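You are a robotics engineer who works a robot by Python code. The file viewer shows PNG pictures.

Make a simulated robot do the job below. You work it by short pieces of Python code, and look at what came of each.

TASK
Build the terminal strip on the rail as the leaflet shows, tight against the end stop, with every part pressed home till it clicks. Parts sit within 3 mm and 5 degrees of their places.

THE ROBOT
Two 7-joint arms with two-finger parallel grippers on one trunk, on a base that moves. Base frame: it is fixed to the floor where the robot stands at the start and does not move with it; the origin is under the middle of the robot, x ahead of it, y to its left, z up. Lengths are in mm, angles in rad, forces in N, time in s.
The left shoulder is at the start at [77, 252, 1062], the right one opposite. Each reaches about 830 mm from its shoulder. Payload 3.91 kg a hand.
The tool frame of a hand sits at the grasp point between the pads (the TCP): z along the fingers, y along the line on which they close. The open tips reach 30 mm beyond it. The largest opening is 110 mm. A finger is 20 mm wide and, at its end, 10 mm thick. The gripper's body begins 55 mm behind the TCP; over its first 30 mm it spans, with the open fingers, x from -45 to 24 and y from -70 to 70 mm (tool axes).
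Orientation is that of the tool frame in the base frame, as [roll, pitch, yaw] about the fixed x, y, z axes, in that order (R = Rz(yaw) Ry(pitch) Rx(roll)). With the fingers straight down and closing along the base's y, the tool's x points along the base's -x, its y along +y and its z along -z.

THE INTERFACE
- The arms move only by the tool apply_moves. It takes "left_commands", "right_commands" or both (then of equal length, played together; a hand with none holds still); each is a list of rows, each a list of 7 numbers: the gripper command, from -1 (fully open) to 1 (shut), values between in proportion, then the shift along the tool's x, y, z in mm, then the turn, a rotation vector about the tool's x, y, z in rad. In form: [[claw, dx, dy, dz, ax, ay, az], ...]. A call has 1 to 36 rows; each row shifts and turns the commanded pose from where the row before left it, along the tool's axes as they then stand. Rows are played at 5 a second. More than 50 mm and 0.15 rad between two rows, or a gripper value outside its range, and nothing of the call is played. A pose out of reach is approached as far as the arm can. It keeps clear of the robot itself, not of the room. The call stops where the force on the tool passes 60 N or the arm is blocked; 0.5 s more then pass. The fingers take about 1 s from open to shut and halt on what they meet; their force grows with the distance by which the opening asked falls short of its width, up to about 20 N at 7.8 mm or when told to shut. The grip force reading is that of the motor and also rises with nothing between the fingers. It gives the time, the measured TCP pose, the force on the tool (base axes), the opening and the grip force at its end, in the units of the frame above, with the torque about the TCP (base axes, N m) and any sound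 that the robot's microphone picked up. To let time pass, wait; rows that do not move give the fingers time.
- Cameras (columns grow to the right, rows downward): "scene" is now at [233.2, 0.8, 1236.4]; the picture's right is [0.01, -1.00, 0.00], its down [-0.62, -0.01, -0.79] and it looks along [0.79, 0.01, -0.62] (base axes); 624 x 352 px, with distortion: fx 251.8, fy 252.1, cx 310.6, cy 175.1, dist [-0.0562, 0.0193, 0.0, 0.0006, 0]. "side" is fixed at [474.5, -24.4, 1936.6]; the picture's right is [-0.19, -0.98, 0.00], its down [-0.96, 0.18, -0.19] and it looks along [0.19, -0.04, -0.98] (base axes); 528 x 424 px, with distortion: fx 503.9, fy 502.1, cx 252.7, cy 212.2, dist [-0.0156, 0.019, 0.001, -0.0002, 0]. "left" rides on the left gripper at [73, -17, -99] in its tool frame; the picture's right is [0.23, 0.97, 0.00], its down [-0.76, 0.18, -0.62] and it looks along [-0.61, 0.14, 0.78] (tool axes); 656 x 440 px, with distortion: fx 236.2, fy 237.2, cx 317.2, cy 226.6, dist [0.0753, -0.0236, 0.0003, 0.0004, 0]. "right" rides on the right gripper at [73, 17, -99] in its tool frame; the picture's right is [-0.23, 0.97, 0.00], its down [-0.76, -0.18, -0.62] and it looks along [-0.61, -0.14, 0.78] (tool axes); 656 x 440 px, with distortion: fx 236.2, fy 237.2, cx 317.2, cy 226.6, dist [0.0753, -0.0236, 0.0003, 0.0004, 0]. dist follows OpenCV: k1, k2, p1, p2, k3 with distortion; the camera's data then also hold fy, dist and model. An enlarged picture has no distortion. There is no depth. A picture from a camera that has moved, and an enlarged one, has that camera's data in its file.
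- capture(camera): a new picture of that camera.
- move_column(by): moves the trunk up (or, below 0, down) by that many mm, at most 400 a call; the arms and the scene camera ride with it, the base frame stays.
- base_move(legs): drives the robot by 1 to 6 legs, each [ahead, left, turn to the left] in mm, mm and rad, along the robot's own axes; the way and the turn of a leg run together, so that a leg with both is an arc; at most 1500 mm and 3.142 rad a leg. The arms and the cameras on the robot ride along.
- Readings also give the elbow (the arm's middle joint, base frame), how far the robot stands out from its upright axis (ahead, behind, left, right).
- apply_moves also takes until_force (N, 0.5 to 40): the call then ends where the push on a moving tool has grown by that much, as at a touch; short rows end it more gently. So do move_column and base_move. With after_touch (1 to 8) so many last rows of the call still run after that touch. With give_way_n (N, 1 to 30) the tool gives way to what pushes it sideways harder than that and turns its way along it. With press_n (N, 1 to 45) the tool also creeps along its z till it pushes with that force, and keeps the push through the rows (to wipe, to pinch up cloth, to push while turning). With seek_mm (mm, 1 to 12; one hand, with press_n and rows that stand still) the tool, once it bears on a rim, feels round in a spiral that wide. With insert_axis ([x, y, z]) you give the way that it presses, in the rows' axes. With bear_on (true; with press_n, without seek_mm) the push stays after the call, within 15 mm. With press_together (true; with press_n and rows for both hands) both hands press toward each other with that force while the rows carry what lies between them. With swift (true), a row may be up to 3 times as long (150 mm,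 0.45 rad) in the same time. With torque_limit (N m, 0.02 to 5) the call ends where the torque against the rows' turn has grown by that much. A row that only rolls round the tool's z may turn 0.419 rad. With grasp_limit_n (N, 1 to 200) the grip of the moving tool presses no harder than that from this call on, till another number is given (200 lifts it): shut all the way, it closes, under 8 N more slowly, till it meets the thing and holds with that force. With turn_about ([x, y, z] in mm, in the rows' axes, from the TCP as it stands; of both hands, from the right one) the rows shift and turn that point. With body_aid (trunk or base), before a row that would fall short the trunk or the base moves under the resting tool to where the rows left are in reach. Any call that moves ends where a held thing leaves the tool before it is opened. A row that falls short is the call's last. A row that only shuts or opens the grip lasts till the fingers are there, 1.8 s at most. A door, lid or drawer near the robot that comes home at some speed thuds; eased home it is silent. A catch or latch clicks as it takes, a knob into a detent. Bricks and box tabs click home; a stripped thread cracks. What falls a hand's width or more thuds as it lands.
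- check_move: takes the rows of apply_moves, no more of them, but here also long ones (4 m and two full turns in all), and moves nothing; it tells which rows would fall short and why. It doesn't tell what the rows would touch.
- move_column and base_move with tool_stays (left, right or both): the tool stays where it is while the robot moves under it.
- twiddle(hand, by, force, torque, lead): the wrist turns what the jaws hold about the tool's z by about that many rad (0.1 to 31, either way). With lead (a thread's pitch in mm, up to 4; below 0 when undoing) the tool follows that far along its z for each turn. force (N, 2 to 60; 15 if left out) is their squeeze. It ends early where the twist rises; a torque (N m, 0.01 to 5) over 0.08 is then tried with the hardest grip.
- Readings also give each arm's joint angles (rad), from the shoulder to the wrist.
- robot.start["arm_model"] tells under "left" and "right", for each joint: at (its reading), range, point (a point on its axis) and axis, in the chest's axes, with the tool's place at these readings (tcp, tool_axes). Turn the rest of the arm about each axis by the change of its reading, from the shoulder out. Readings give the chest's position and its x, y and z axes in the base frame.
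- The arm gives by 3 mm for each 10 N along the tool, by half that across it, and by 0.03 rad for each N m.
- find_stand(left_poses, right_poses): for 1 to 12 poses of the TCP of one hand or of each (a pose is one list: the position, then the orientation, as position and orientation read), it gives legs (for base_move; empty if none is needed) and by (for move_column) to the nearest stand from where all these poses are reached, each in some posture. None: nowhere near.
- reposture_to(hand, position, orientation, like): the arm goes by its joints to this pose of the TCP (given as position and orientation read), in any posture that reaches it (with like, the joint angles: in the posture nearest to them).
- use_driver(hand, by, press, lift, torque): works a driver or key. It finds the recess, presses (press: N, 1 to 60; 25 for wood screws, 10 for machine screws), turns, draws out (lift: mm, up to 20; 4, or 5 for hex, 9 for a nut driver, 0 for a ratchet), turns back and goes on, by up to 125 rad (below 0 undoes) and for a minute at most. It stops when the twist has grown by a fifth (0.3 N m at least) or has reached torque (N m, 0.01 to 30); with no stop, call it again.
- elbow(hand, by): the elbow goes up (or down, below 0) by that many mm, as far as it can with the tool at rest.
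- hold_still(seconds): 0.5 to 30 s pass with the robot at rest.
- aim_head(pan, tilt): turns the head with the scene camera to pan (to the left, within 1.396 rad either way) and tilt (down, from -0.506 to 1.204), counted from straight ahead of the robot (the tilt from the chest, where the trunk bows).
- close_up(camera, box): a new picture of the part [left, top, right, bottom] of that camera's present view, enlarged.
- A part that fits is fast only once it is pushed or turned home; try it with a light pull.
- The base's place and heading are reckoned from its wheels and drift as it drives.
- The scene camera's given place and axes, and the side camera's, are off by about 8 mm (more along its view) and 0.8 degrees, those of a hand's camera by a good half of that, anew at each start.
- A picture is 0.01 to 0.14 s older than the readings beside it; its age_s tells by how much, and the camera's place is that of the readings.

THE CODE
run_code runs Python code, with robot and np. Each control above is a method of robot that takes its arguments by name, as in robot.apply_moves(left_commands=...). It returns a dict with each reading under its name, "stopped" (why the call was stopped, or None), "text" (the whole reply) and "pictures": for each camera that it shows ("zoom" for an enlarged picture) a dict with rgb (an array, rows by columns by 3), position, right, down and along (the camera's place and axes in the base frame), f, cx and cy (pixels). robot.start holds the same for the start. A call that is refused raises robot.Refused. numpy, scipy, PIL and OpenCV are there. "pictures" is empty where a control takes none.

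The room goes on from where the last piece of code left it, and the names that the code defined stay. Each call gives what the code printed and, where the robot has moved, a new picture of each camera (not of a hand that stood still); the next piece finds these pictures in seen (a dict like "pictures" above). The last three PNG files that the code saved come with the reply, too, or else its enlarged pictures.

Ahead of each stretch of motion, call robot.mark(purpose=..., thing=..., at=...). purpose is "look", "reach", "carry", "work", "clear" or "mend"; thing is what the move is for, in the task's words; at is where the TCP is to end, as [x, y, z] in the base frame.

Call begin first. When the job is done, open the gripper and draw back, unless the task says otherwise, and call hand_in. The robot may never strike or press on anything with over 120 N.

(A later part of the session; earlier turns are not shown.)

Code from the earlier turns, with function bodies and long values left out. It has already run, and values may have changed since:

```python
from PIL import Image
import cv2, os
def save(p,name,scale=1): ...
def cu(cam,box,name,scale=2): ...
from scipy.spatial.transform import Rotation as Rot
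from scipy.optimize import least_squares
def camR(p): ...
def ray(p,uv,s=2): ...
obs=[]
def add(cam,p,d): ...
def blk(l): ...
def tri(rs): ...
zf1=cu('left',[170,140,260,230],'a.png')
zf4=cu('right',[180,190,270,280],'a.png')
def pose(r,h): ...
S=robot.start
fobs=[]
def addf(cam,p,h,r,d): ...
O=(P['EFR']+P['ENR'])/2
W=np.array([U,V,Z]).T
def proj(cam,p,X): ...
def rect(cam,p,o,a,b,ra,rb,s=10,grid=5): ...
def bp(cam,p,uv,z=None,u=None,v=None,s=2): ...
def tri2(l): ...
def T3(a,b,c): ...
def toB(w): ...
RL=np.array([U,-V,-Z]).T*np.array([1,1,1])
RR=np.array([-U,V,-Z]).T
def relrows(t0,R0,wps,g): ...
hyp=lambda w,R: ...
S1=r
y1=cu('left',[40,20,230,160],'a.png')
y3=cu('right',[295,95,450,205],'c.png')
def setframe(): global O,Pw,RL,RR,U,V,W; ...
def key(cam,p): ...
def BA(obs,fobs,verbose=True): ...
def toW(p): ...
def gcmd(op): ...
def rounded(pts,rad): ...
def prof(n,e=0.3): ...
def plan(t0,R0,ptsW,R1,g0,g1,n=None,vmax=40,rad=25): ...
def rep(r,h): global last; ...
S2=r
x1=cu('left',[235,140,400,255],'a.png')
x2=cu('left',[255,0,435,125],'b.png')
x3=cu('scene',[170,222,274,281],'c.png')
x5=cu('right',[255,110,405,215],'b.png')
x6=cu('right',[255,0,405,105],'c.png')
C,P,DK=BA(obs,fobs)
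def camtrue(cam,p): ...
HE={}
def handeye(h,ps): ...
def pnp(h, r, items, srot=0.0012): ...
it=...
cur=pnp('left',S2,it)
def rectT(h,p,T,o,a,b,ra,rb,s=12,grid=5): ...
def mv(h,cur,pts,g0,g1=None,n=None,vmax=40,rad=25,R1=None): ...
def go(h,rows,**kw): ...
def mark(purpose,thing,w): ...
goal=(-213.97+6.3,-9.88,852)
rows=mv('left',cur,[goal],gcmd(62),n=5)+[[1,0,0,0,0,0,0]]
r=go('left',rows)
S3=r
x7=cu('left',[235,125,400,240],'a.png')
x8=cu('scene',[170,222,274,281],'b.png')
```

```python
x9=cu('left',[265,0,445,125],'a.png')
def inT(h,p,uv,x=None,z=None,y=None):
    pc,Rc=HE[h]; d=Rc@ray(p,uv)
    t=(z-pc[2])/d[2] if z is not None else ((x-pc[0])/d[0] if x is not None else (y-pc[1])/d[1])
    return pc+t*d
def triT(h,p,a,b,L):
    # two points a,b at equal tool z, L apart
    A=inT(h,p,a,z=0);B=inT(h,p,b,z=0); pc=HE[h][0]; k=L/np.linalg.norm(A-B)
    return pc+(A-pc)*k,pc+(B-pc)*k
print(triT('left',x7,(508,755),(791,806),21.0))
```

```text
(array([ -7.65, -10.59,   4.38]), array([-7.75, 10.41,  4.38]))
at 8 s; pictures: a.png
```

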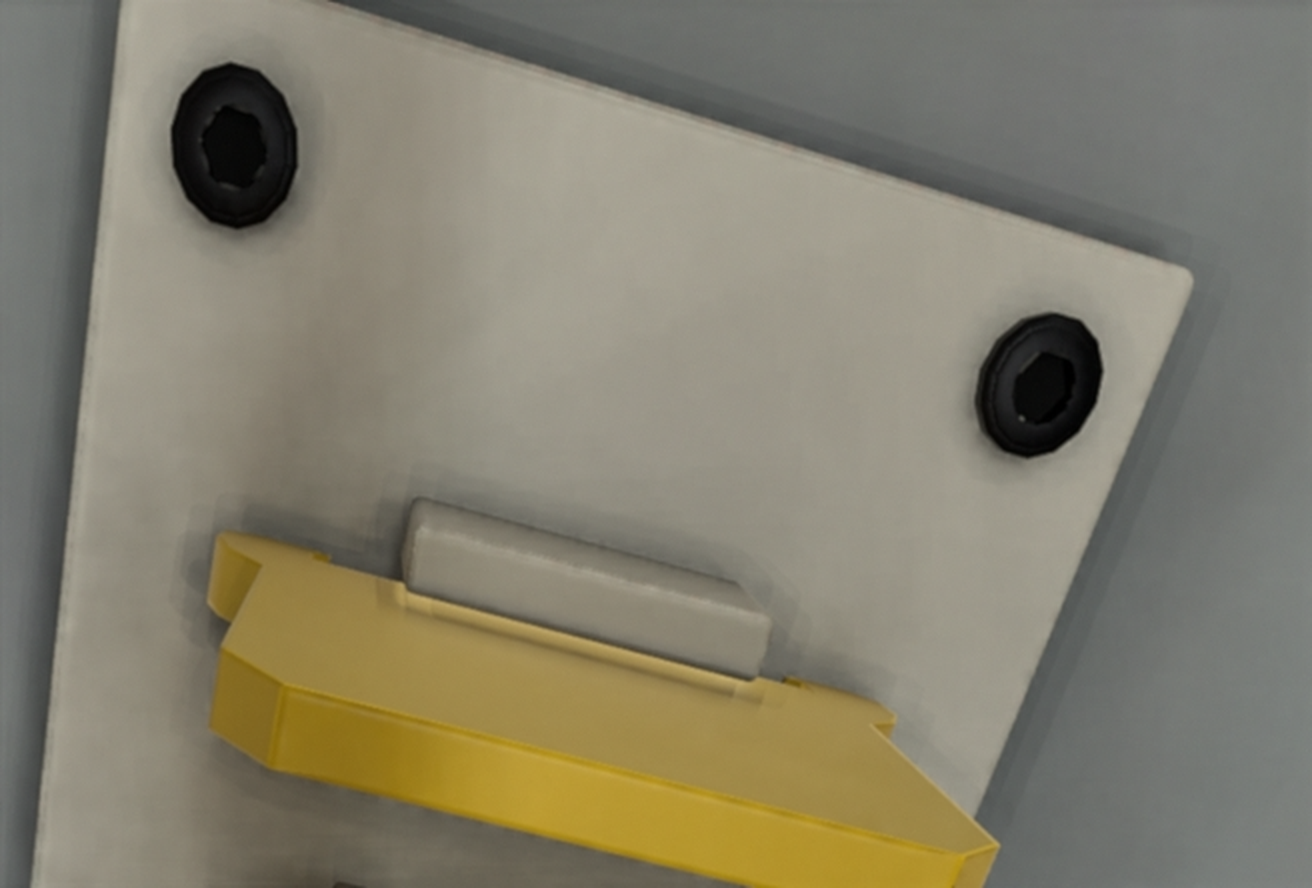

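```python
cur=pnp('left',S3,[(x9,Pw['RFR'],(234,146)),(x9,Pw['RNR'],(1043,388)),(x7,Pw['kFL'],(414,384)),(x7,Pw['kNL'],(1009,507)),(x7,Pw['kFR'],(441,209)),(x7,Pw['kh'],(742,378))])
def bpT(h,p,T,uv,z=None,u=None,v=None):
    t,R=T; pc,Rc=HE[h]; o=t+R@pc; d=R@Rc@ray(p,uv)
    k=(z-o[2])/d[2] if z is not None else ((u-o[0])/d[0] if u is not None else (v-o[1])/d[1])
    return o+k*d
for uv in [(508,755),(791,806)]: print(bpT('left',x7,cur,uv,z=846.7))
for uv in [(276,768),(287,686),(962,854)]: print('y top',bpT('left',x9,cur,uv,z=853))
for uv in [(211,731),(223,650),(998,845)]: print('y sh',bpT('left',x9,cur,uv,z=848))
print(bp('scene',x8,(510,580),z=820.5))
```

```text
TCP [-206.63  -11.06  850.62] vs reading [0.47 0.53 0.92] rot [ 4.76 -1.14 -0.73] res mm [ 0.01  0.04 -0.02 -0.09 -0.06 -0.03  0.08 -0.08 -0.03  0.13  0.    0.05]
[-213.94   -0.41  846.7 ]
[-213.98  -21.3   846.7 ]
y top [-156.29    8.02  853.  ]
y top [-152.45    8.2   853.  ]
y top [-152.28  -28.03  853.  ]
y sh [-156.45   11.73  848.  ]
y sh [-152.52   11.76  848.  ]
y sh [-152.36  -31.62  848.  ]
[-215.87  -40.66  820.5 ]
at 8 s; pictures: none, as the robot has not moved
```

```python
goal=(15.3,0,884)
mark('carry','grey terminal block',goal)
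rows=mv('left',cur,[(cur[0][0],cur[0][1],928),(goal[0],goal[1],928),goal],1,rad=[35,22],vmax=42)
print(len(rows))
r=go('left',rows); S4=r
w1=cu('left',[235,125,400,240],'a.png')
w2=cu('left',[255,0,435,125],'b.png')
w3=cu('scene',[290,222,394,281],'c.png')
```

```text
10
left t 10.4 pos [ 16.26  -0.84 885.  ] rot(mrad,uvz) [ 4.59 -1.   -1.33] F [-1.   -0.25  0.1 ] M [-0.03  0.02  0.03] open 40.3 grip 20.0 stopped None
  >> left joints allow a turn about the tool's z of: [2.793, -3.316]
at 10 s; pictures: scene, left, side, a.png, b.png, c.png
```

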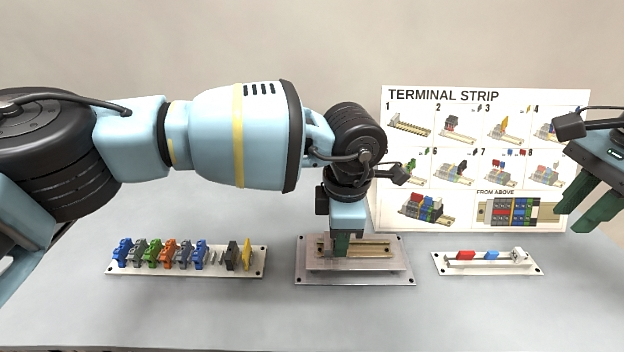

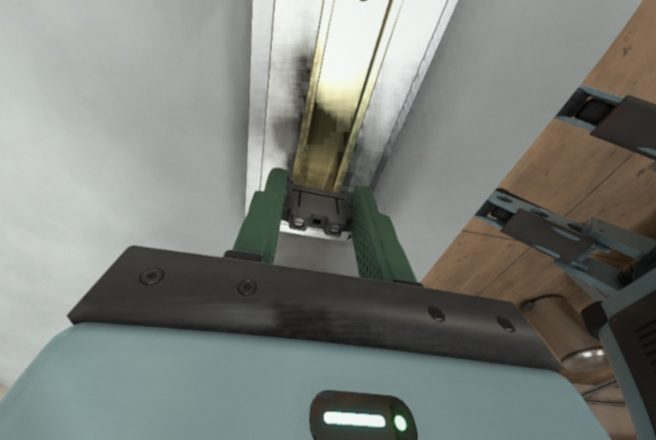

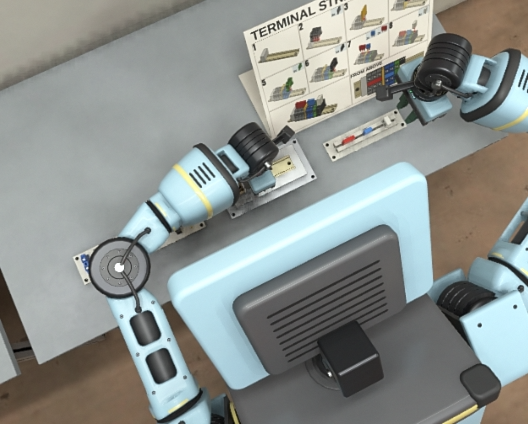

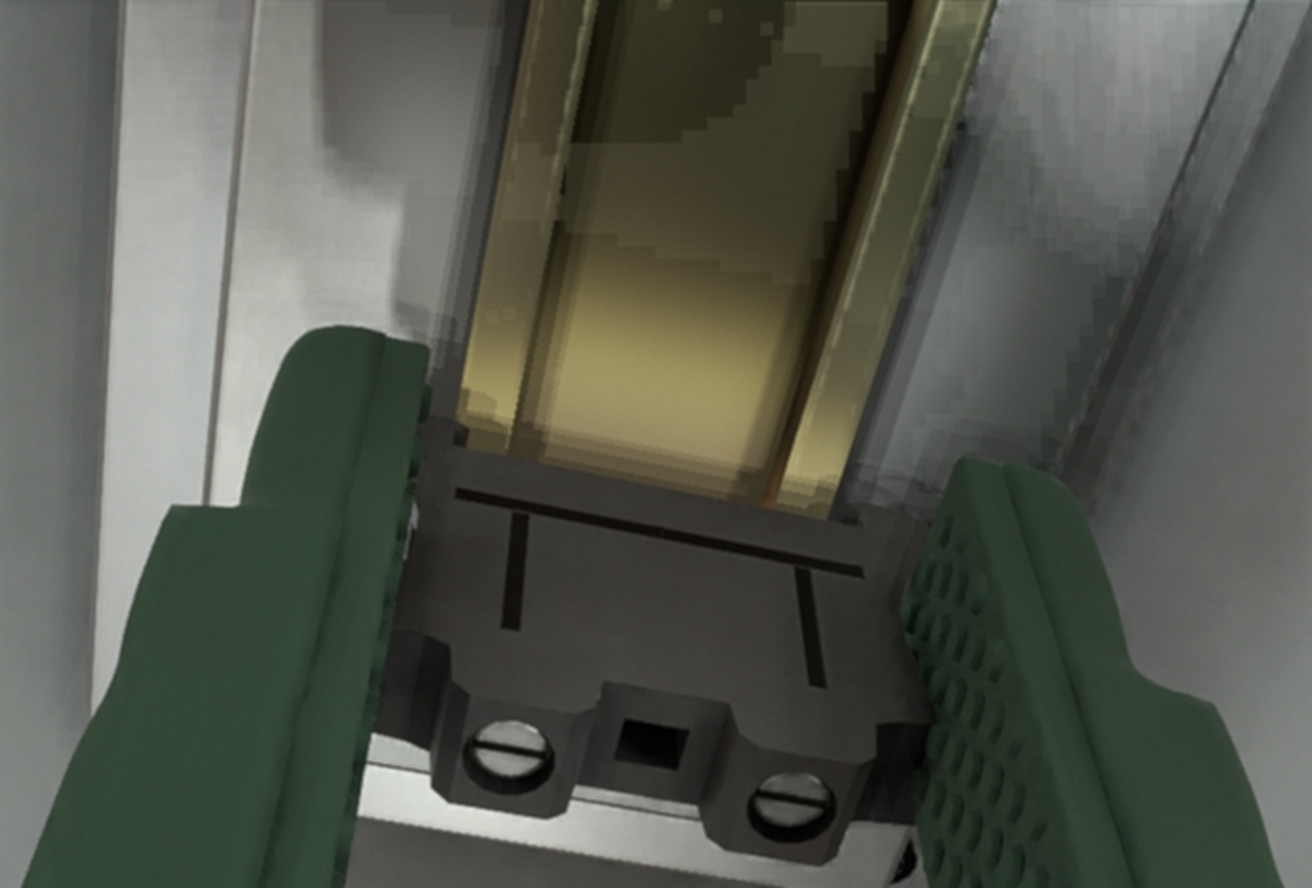

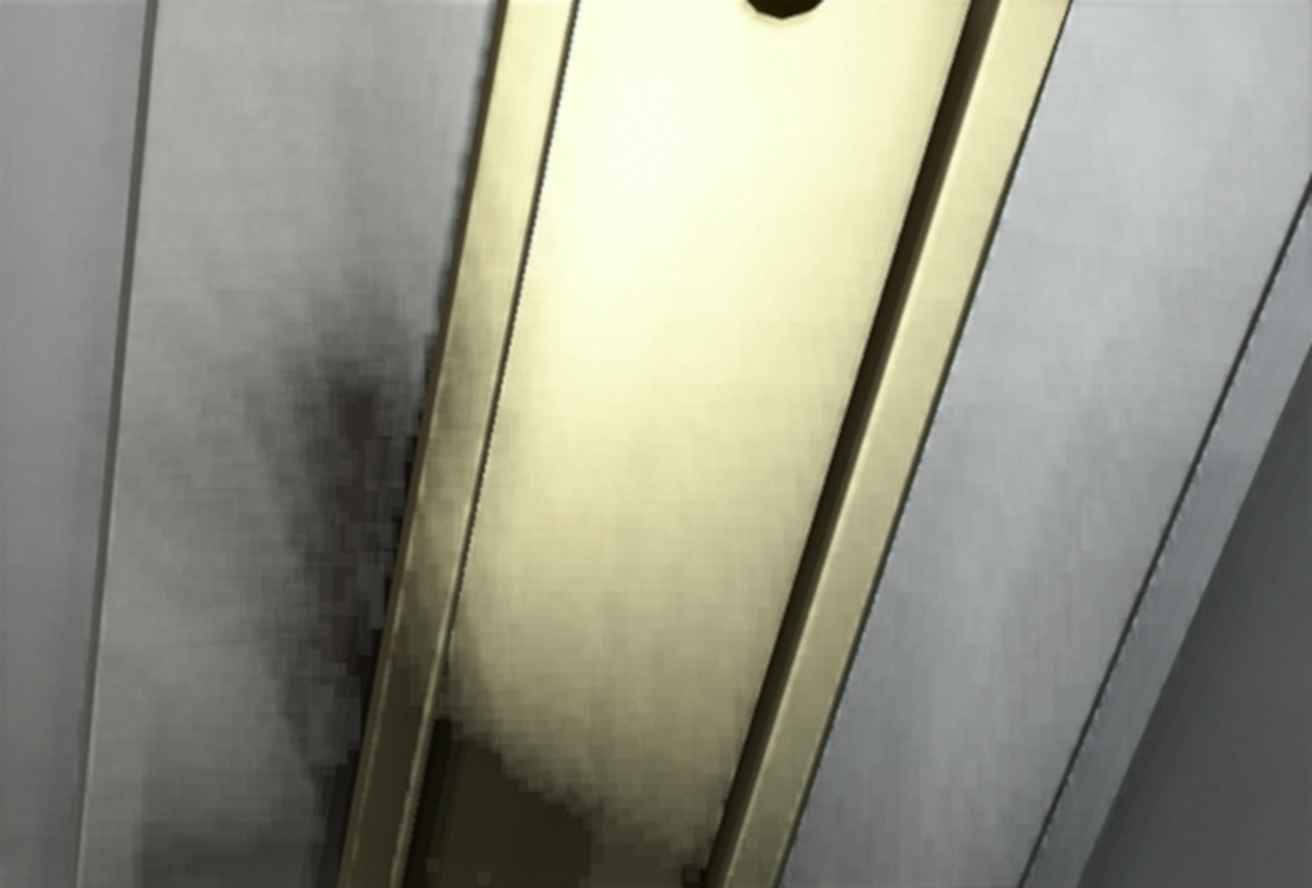

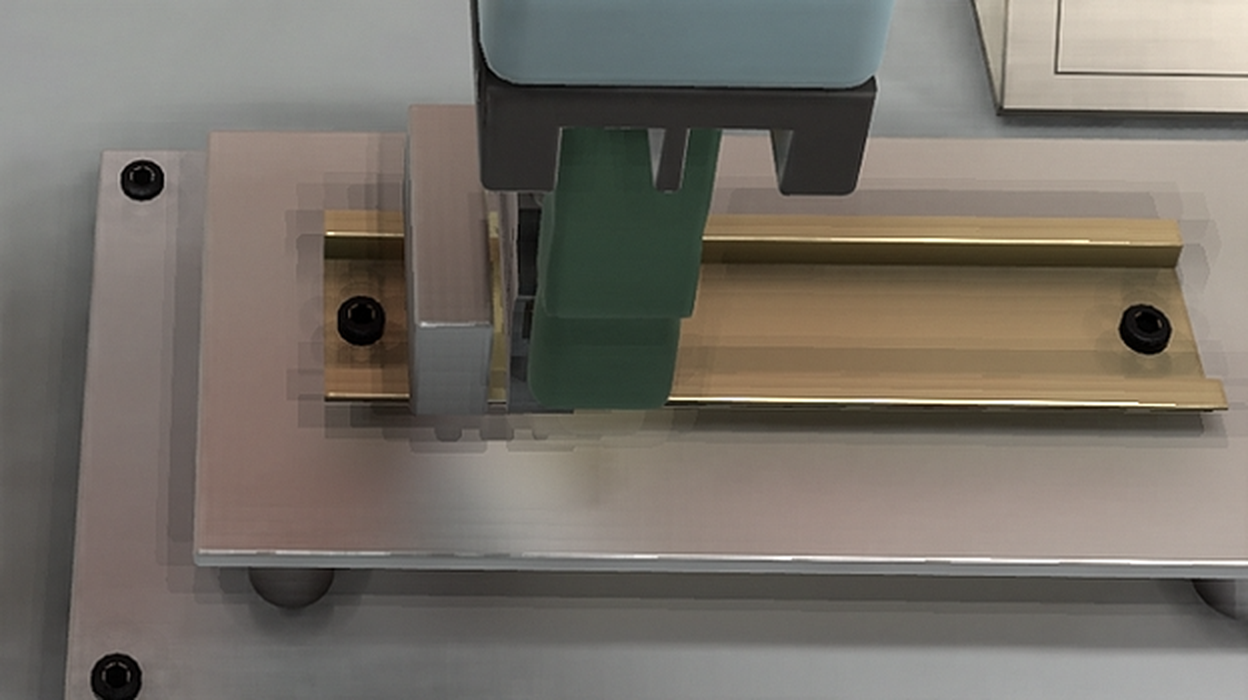

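```python
def pnp(h,r,items,srot=0.0012):
    # items: (picture, work point with None for a free coordinate, uv)
    t,R=pose(r,h); t=toW(t); R=W.T@R; pc,Rc=HE[h]
    rays=[ray(p,uv) for p,X,uv in items]
    def res(x):
        Rn=Rot.from_rotvec(x[3:]).as_matrix()@R; o=t+x[:3]+Rn@pc; Rw=Rn@Rc; e=[]
        for (p,X,uv),d in zip(items,rays):
            fr=[i for i in range(3) if X[i] is None]
            if fr:
                ax=np.eye(3)[fr[0]]; X0=np.array([0 if v is None else v for v in X],float)
                nrm=np.cross(ax,Rw@d); e.append((X0-o)@nrm/np.linalg.norm(nrm)/0.15)
            else:
                q=Rw.T@(np.asarray(X,float)-o); e+=list((q[:2]/q[2]-d[:2]/d[2])*q[2]/0.15)
        return np.concatenate([e,x[:3]/1.0,x[3:]/srot])
    s=least_squares(res,np.zeros(6),x_scale='jac')
    Rn=Rot.from_rotvec(s.x[3:]).as_matrix()@R
    print('TCP',t+s.x[:3],'vs reading',s.x[:3],'rot',Rot.from_matrix(Rn@(W.T@(RL if h=='left' else RR)).T).as_rotvec()*1000,'res mm',s.fun[:-6]*0.15)
    return t+s.x[:3],Rn
rF=(None,17.45,837.3); rN=(None,-17.35,837.3); pF=(None,39.45,829.6); pN=(None,-39.4,829.6); pL=(-43.87,None,829.8)
cur=pnp('left',S4,[(w1,rF,(529,0)),(w1,rF,(457,410)),(w1,rN,(997,0)),(w1,rN,(834,500)),(w2,rF,(500,0)),(w2,rF,(337,886)),(w2,rN,(1072,0)),(w2,rN,(779,886)),(w1,pF,(251,0)),(w1,pF,(207,500)),(w2,pF,(150,0)),(w2,pN,(1311,180)),(w2,pN,(1023,886)),(w1,pL,(371,765)),(w1,pL,(700,815))])
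for uv in [(455,492),(863,573),(501,628),(826,687),(456,446),(856,524),(468,433),(843,507)]:
    print(bpT('left',w1,cur,uv,u=cur[0][0]-2.3),inT('left',w1,uv,x=-2.3))
print(bp('scene',w3,(492,324),z=861.6),bp('scene',w3,(508,412),v=-24),bp('scene',w3,(1145,327),z=833))
print(S3['left_orientation'],S4['left_orientation'],S4['chest position'])
```

```text
TCP [  8.    -0.72 885.67] vs reading [-8.26  0.11  0.67] rot [ 4.15  0.37 -2.37] res mm [-0.23 -0.09  0.01  0.2   0.12 -0.08  0.06  0.06 -0.04  0.05 -0.15 -0.08  0.19 -0.28  0.51]
[  5.7   16.64 855.65] [ -2.3  -17.23  30.04]
[  5.7  -17.37 855.77] [-2.3  16.81 29.92]
[  5.7   11.83 873.5 ] [ -2.3  -12.5   12.18]
[  5.7  -12.79 873.28] [-2.3  12.14 12.39]
[  5.7   17.15 848.24] [ -2.3  -17.71  37.45]
[  5.7  -17.51 847.87] [-2.3  16.98 37.83]
[  5.7   16.34 845.64] [ -2.3  -16.89  40.05]
[  5.7  -16.57 845.35] [-2.3  16.05 40.34]
[  0.28 -20.26 861.6 ] [  3.4  -24.   844.46] [107.48   0.16 833.  ]
[-3.137, -0.001, -1.308] [-3.137, -0.001, -1.308] [307.1, -152.7, 1072.1]
at 10 s; pictures: none, as the robot has not moved
```

```python
eL_=(-11.04,None,861.6)
cur=pnp('left',S4,[(w1,rF,(529,0)),(w1,rF,(457,410)),(w1,rN,(997,0)),(w1,rN,(834,500)),(w2,rF,(500,0)),(w2,rF,(337,886)),(w2,rN,(1072,0)),(w2,rN,(779,886)),(w1,pF,(251,0)),(w1,pF,(207,500)),(w2,pF,(150,0)),(w2,pN,(1311,180)),(w2,pN,(1023,886)),(w1,eL_,(371,765)),(w1,eL_,(700,815)),(w1,pL,(360,815)),(w1,pL,(780,886))])
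for uv in [(455,492),(863,573),(501,628),(826,687),(456,446),(856,524),(468,433),(843,507)]:
    print(bpT('left',w1,cur,uv,u=cur[0][0]-2.3))
w4=cu('left',[275,165,365,225],'a.png')
im=np.array(Image.open('a.png')); save((255*(im/255.)**0.55).astype(np.uint8),'a.png')
```

```text
TCP [ 14.87  -0.75 885.28] vs reading [-1.38  0.08  0.28] rot [ 4.29 -1.45 -2.42] res mm [-0.2  -0.06 -0.04  0.13  0.15 -0.05  0.03  0.01  0.03  0.13 -0.08 -0.13  0.1  -0.22  0.41 -0.1  -0.05]
[ 12.57  16.61 855.16]
[ 12.57 -17.43 855.28]
[ 12.57  11.8  873.08]
[ 12.57 -12.83 872.85]
[ 12.57  17.12 847.72]
[ 12.57 -17.57 847.35]
[ 12.57  16.31 845.11]
[ 12.57 -16.63 844.82]
at 10 s; pictures: a.png
```

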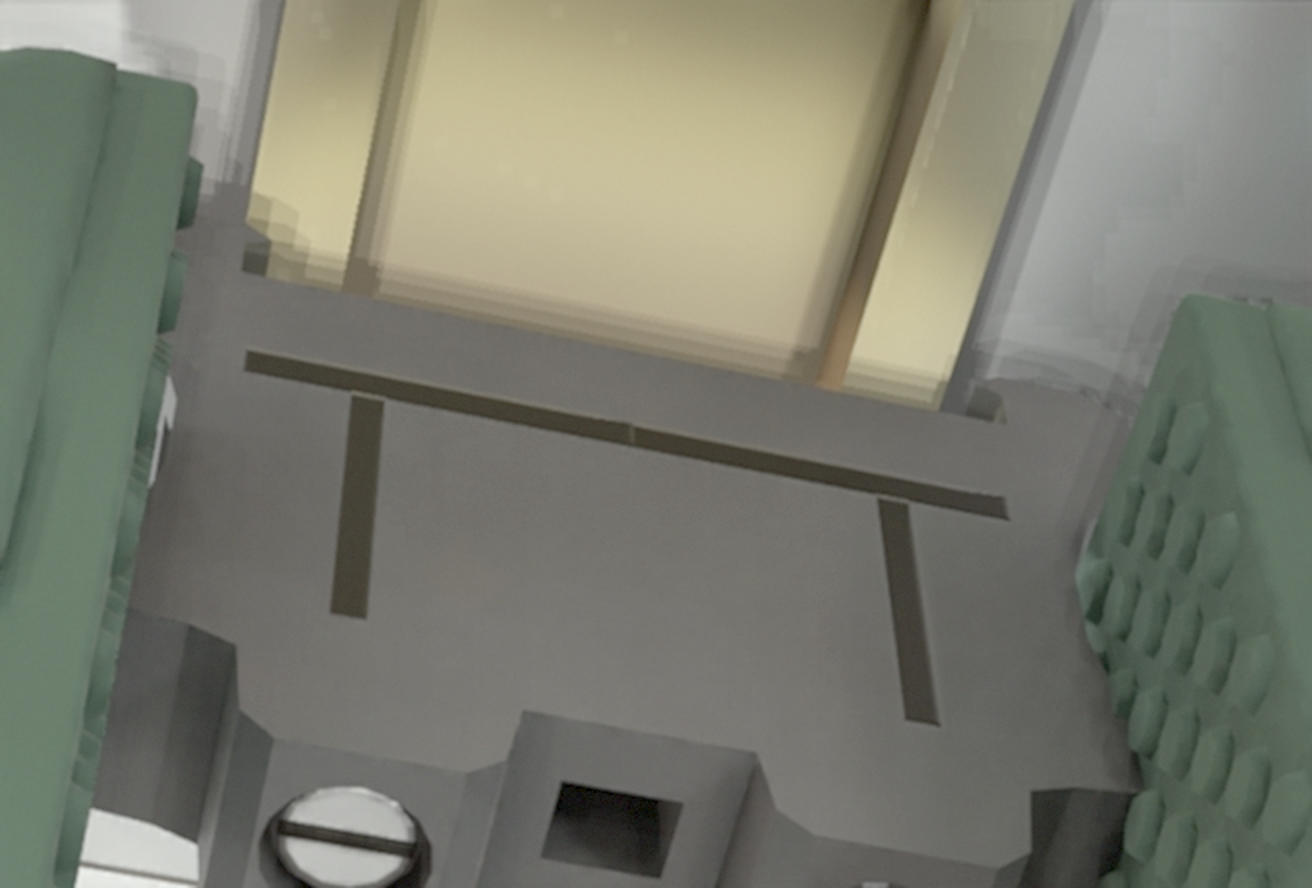

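```python
def drow(h,g,d):
    R=W.T@(RL if h=='left' else RR); return [float(g),*map(float,R.T@np.array(d,float)),0.,0.,0.]
mark('carry','grey terminal block',(12.3,-0.45,881.8))
rows=[drow('left',1,(-1.8,0.3,-3.5))]+[drow('left',1,(-0.4,0,0))]*8
r=go('left',rows,until_force=2.0); S5=r
w1=cu('left',[235,125,400,240],'a.png')
w3=cu('scene',[290,222,394,281],'c.png')
```

```text
left t 11.5 pos [ 13.32   1.72 882.1 ] rot(mrad,uvz) [ 4.59 -1.   -1.33] F [ 0.93 -0.77  0.1 ] M [-0.01 -0.03  0.02] open 40.3 grip 20.1 stopped stopped in row 3 (left hand): the force on the tool changed by as much as was asked; the commanded pose now lies on the row's line, as far along as the tool got
  >> left joints allow a turn about the tool's z of: [2.793, -3.316]
  >> stopped in row 3 (left hand): the force on the tool changed by as much as was asked; the commanded pose now lies on the row's line, as far along as the tool got
at 11 s; pictures: scene, left, side, a.png, c.png
```

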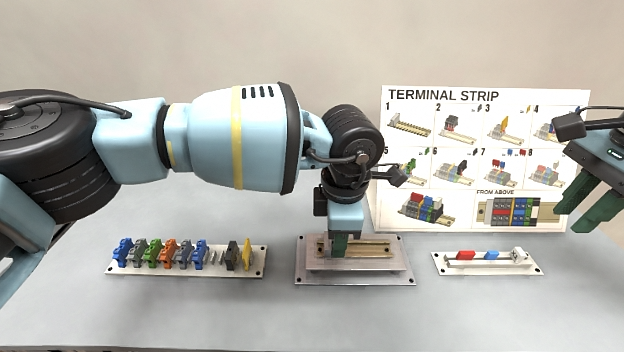

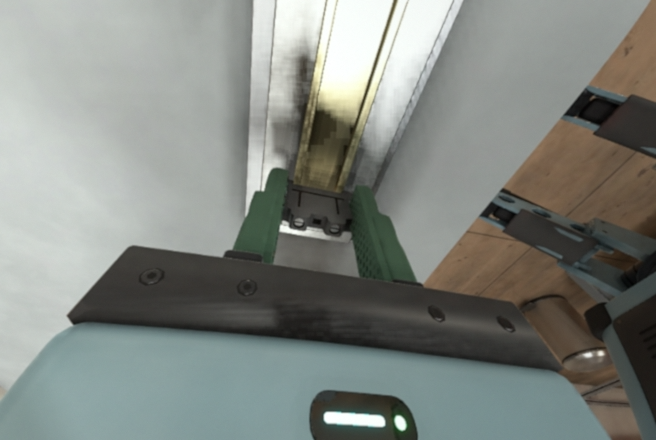

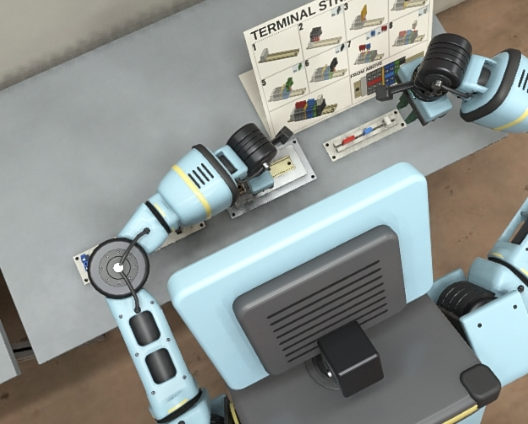

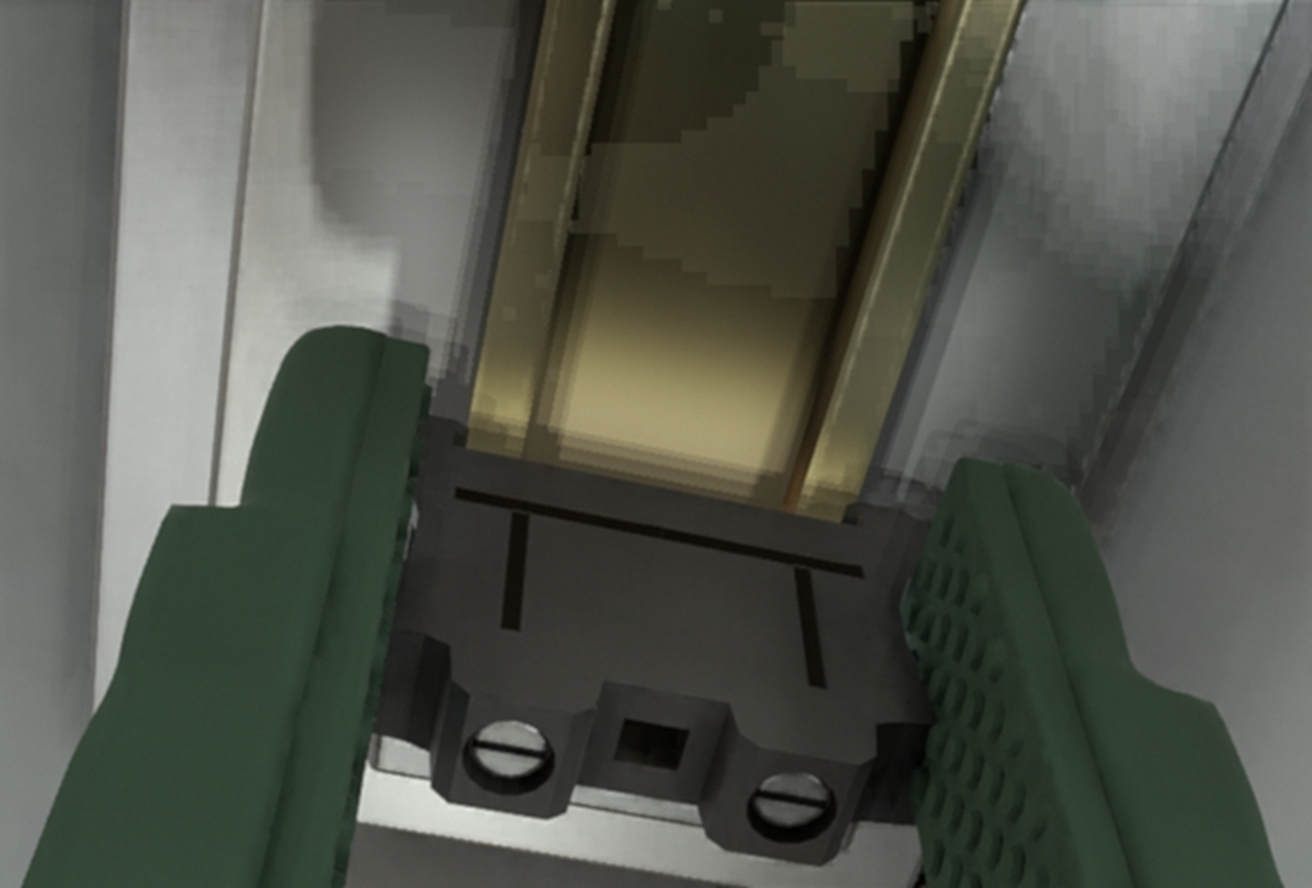

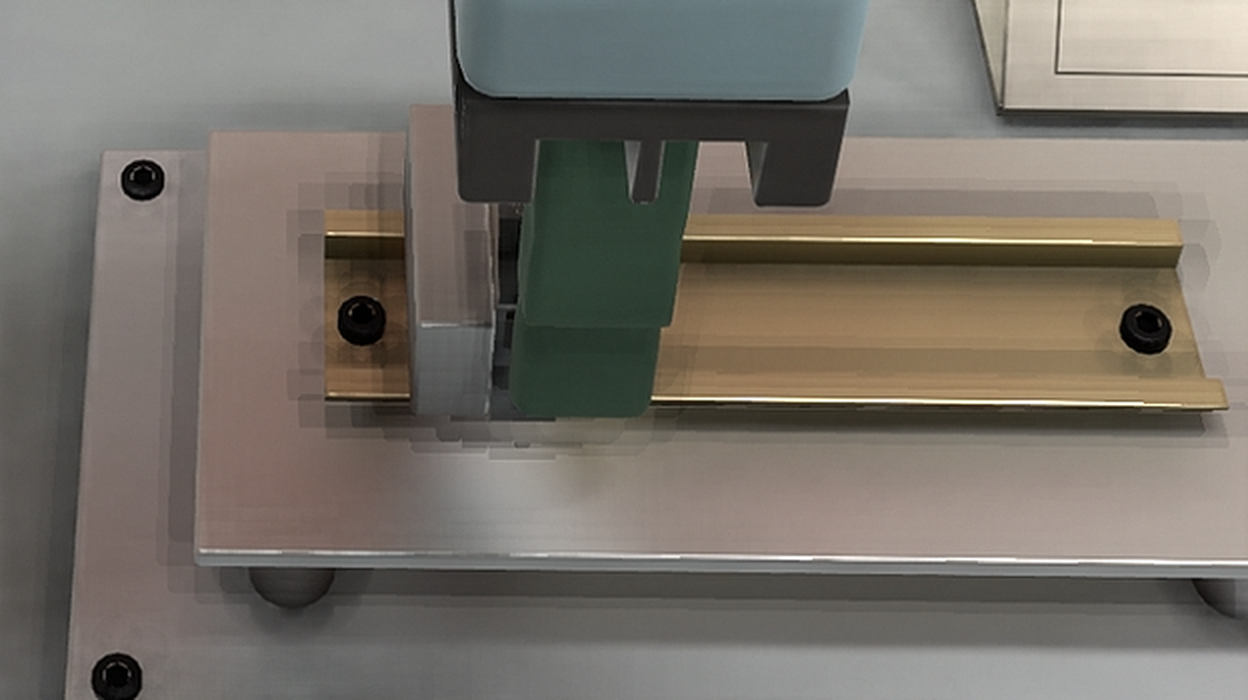

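```python
def rail_items(p,rows):
    im=cv2.GaussianBlur(p['rgb'].astype(np.float32),(0,0),1.0)
    ch=((im[...,0]+im[...,1])/2-im[...,2])/(im.mean(-1)+8)
    out=[]
    for y in rows:
        c=ch[max(y-2,0):y+3].mean(0); m=c>0.16
        idx=np.where(m)[0]
        if len(idx)<60: continue
        runs=np.split(idx,np.where(np.diff(idx)>25)[0]+1); run=max(runs,key=len)
        a,b=run[0],run[-1]
        if a<12 or b>len(c)-13: continue
        def edge(i,sg):
            seg=c[i-8:i+9]; g=np.gradient(seg)*sg; g=np.clip(g,0,None)**2; return i-8+(g*np.arange(17)).sum()/g.sum()
        out+=[(p,rF,(edge(a,1)*2+.5,y*2+.5)),(p,rN,(edge(b,-1)*2+.5,y*2+.5))]
    return out
def shot(cam,box): return robot.close_up(camera=cam,box=box)['pictures']['zoom']
w2=shot('left',[255,0,435,125])
it=rail_items(w1,[10,60,110,160,190])+rail_items(w2,[20,200,400])
print([np.round(i[2]) for i in it])
cur=pnp('left',S5,it+[(w1,eL_,(374,767)),(w1,eL_,(700,818))])
for uv in [(455,492),(863,573),(456,446),(856,524)]:
    print(bpT('left',w1,cur,uv,u=cur[0][0]-2.3))
save(w1,'a.png')
```

```text
[array([538.,  20.]), array([1018.,   20.]), array([523., 120.]), array([986., 120.]), array([504., 220.]), array([952., 220.]), array([486., 320.]), array([918., 320.]), array([474., 380.]), array([898., 380.]), array([858.,  40.]), array([1093.,   40.]), array([441., 400.]), array([970., 400.]), array([363., 800.]), array([834., 800.])]
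TCP [ 12.77   0.54 882.01] vs reading [-0.55 -1.18 -0.09] rot [-1.81  3.75 35.76] res mm [-1.44 -1.3  -0.92 -0.85 -0.62 -0.55 -0.29 -0.17 -0.16  0.09 17.4  -3.16 -2.42 -2.48 -1.72 -1.53 -0.59  0.61]
[ 10.47  17.68 853.19]
[ 10.47 -16.65 851.28]
[ 10.47  18.14 845.93]
[ 10.47 -16.83 843.36]
at 11 s; pictures: a.png
```

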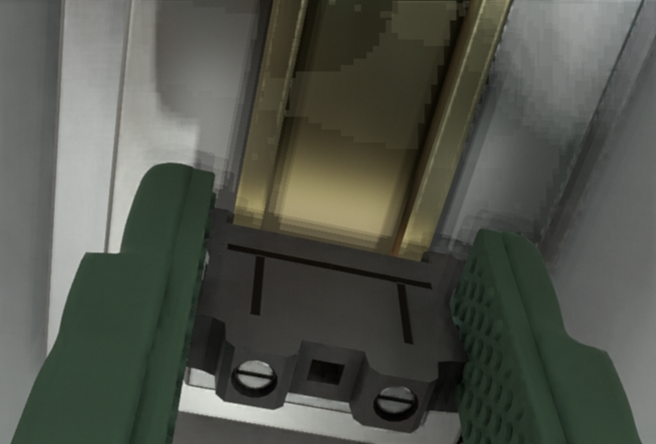

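```python
it=[i for i in it if not (i[0] is w2 and i[2][1]<100)]
cur=pnp('left',S5,it+[(w1,eL_,(374,767)),(w1,eL_,(700,818))])
for uv in [(455,492),(863,573),(456,446),(856,524)]:
    print(bpT('left',w1,cur,uv,u=cur[0][0]-2.3))
cur2=pnp('left',S5,[(w1,rF,(546,0)),(w1,rF,(469,420)),(w1,rN,(1025,0)),(w1,rN,(862,490)),(w1,pF,(261,0)),(w1,pF,(213,500)),(w1,pN,(1288,0)),(w1,eL_,(374,767)),(w1,eL_,(700,818))])
for uv in [(455,492),(863,573),(456,446),(856,524)]:
    print(bpT('left',w1,cur2,uv,u=cur2[0][0]-2.3))
print(S4['left_joint angles'],S5['left_joint angles'])
```

```text
TCP [ 11.36   0.15 880.67] vs reading [-1.97 -1.57 -1.43] rot [ 4.32 -0.9  -2.13] res mm [-0.19 -0.08  0.04  0.08  0.02  0.07  0.03  0.11 -0.06  0.16  0.07 -0.02 -0.22 -0.05 -0.21  0.27]
[  9.06  17.52 850.59]
[  9.06 -16.52 850.69]
[  9.06  18.03 843.16]
[  9.06 -16.66 842.77]
TCP [ 12.11   0.42 881.63] vs reading [-1.21 -1.3  -0.47] rot [ 4.41 -0.98 -1.96] res mm [-0.18 -0.1  -0.08  0.21  0.09 -0.01  0.04 -0.23  0.26]
[  9.81  17.79 851.55]
[  9.81 -16.25 851.64]
[  9.81  18.3  844.12]
[  9.81 -16.39 843.72]
[2.306, 0.08, -1.749, 1.447, -1.384, 1.431, -0.234] [2.299, 0.087, -1.752, 1.45, -1.389, 1.426, -0.236]
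at 11 s; pictures: none, as the robot has not moved
```

```python
mark('work','grey terminal block',(12.2,-0.3,875.3))
rows=[drow('left',1,(0,-0.7,-1.0))]+[drow('left',1,(0,0,-1.2))]*8
r=go('left',rows,until_force=6.0); S6=r
w1=cu('left',[235,125,400,240],'a.png')
```

```text
left t 13.6 pos [ 12.61   0.98 876.2 ] rot(mrad,uvz) [ 0.59  1.   -0.33] F [ 0.41 -1.56  1.5 ] M [-0.07 -0.03  0.04] open 40.3 grip 19.5 stopped stopped in row 8 (left hand): the force on the tool changed by as much as was asked; the commanded pose now lies on the row's line, as far along as the tool got
  >> left joints allow a turn about the tool's z of: [2.793, -3.316]
  >> heard: snap
  >> stopped in row 8 (left hand): the force on the tool changed by as much as was asked; the commanded pose now lies on the row's line, as far along as the tool got
at 14 s; pictures: scene, left, side, a.png
```

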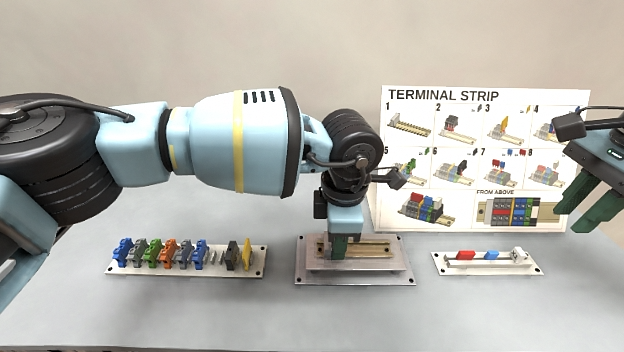

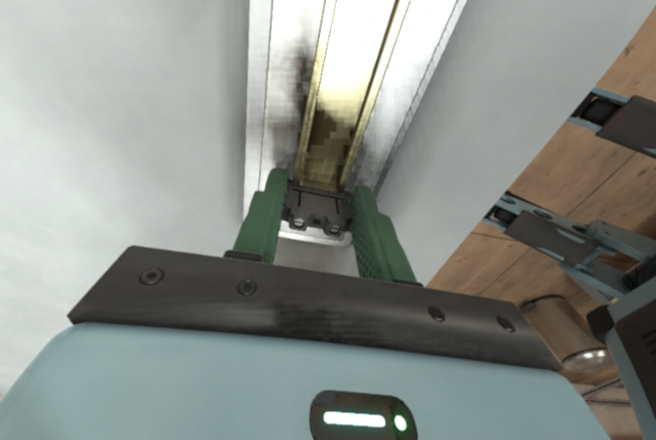

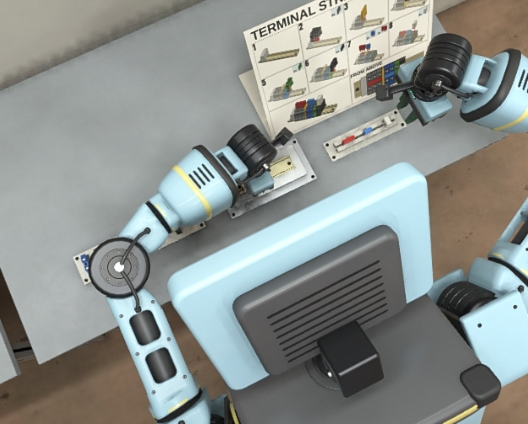

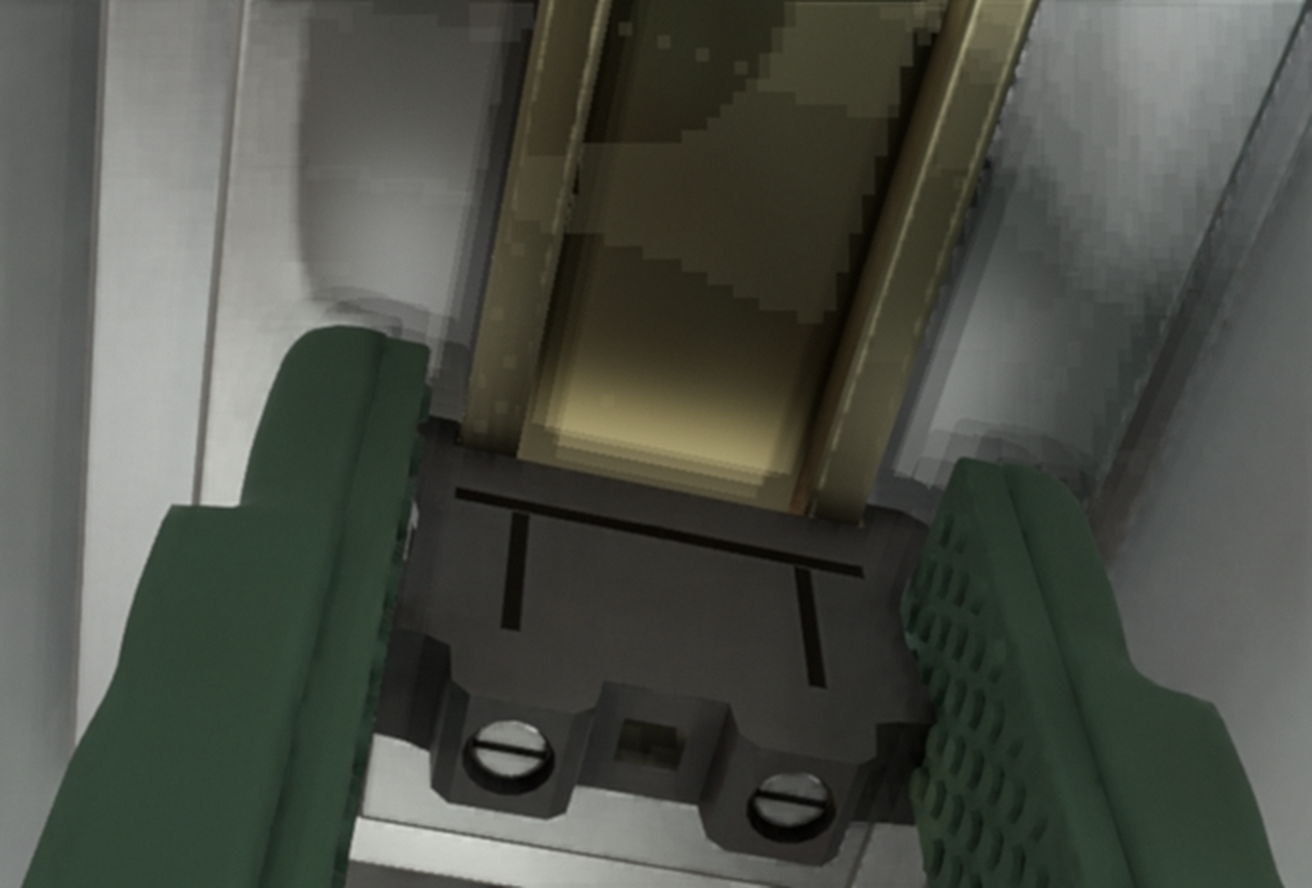

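```python
cur=pnp('left',S6,[(w1,rF,(540,0)),(w1,rF,(463,420)),(w1,rN,(1038,0)),(w1,rN,(867,500)),(w1,pF,(247,0)),(w1,pF,(196,500)),(w1,pN,(1311,10)),(w1,eL_,(360,816)),(w1,eL_,(700,868))][:7])
for uv in [(455,492),(863,573),(456,446),(856,524)]:
    print(bpT('left',w1,cur,uv,u=cur[0][0]-2.3))
w3=cu('scene',[300,225,370,265],'c.png')
```

```text
TCP [ 12.61   0.   875.79] vs reading [ 0.   -0.98 -0.41] rot [1.08 1.05 0.18] res mm [-0.2  -0.12 -0.2  -0.02  0.36 -0.11  0.28]
[ 10.31  17.27 845.83]
[ 10.31 -16.76 845.9 ]
[ 10.31  17.76 838.44]
[ 10.31 -16.92 838.01]
at 14 s; pictures: c.png
```

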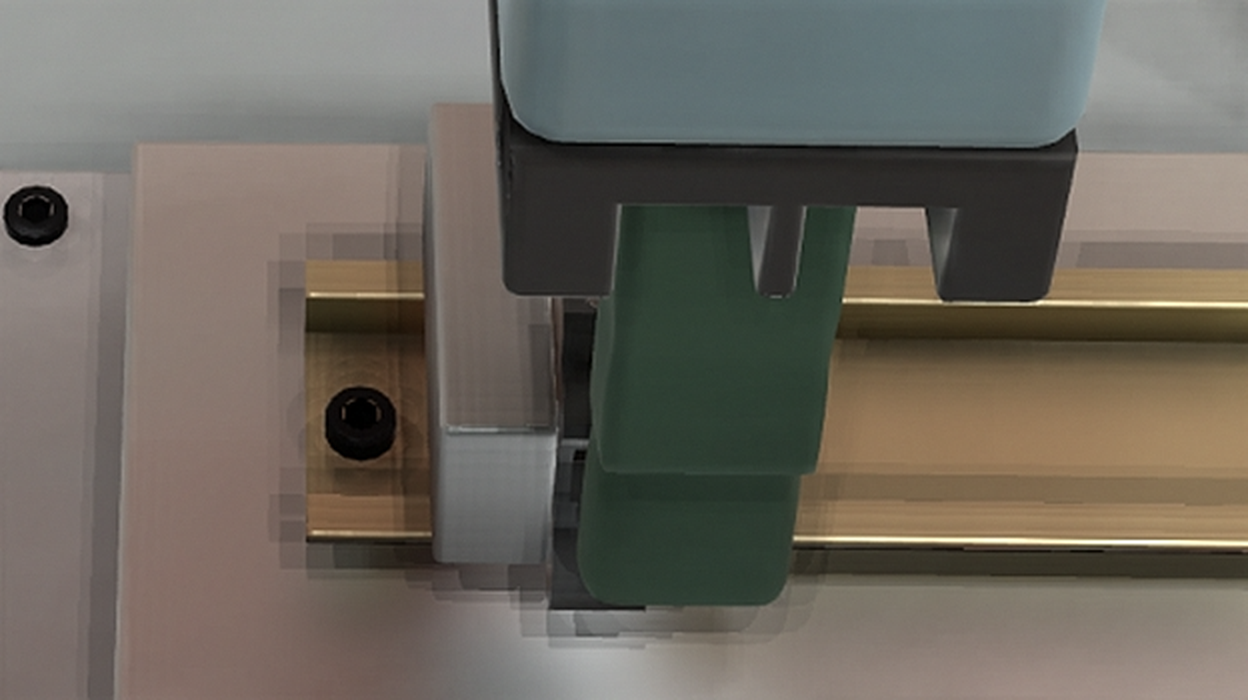

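```python
def curof(r,h,t=None):
    tt,R=pose(r,h); return (np.array(t,float) if t is not None else toW(tt)), W.T@R
def release(h,thing,cur,op):
    mark('clear',thing,cur[0]); return go(h,[[gcmd(op),0,0,0,0,0,0]])
def fetch(thing,cur,goal,op=62,zc=918):
    mark('reach',thing,goal)
    rows=mv('left',cur,[(cur[0][0],cur[0][1],zc),(goal[0],goal[1],zc),goal],gcmd(op),rad=[25,35],vmax=44)
    return go('left',rows+[[1,0,0,0,0,0,0]])
cur=(np.array([12.3,0.2,875.5]),cur[1])
release('left','grey terminal block',cur,62)
goal=(-273.87+6.8,-9.9,851.5)
r=fetch('grey terminal block',cur,goal); S7=r
w1=cu('left',[235,125,400,240],'a.png')
w3=cu('scene',[300,225,370,265],'c.png')
```

```text
left t 14.1 pos [ 13.46   1.06 874.5 ] rot(mrad,uvz) [0.59 1.   1.67] F [-0.47  0.96 -0.6 ] M [-0.03  0.01  0.  ] open 61.9 grip 0.0 stopped None
  >> left joints allow a turn about the tool's z of: [2.793, -3.316]
left t 17.7 pos [-265.34  -10.56  850.5 ] rot(mrad,uvz) [ 0.59  1.   -0.33] F [ 0.09 -0.44 -0.2 ] M [0.03 0.02 0.01] open 40.6 grip 19.9 stopped None
  >> left joints allow a turn about the tool's z of: [2.443, -3.491]
at 18 s; pictures: scene, left, side, a.png, c.png
```

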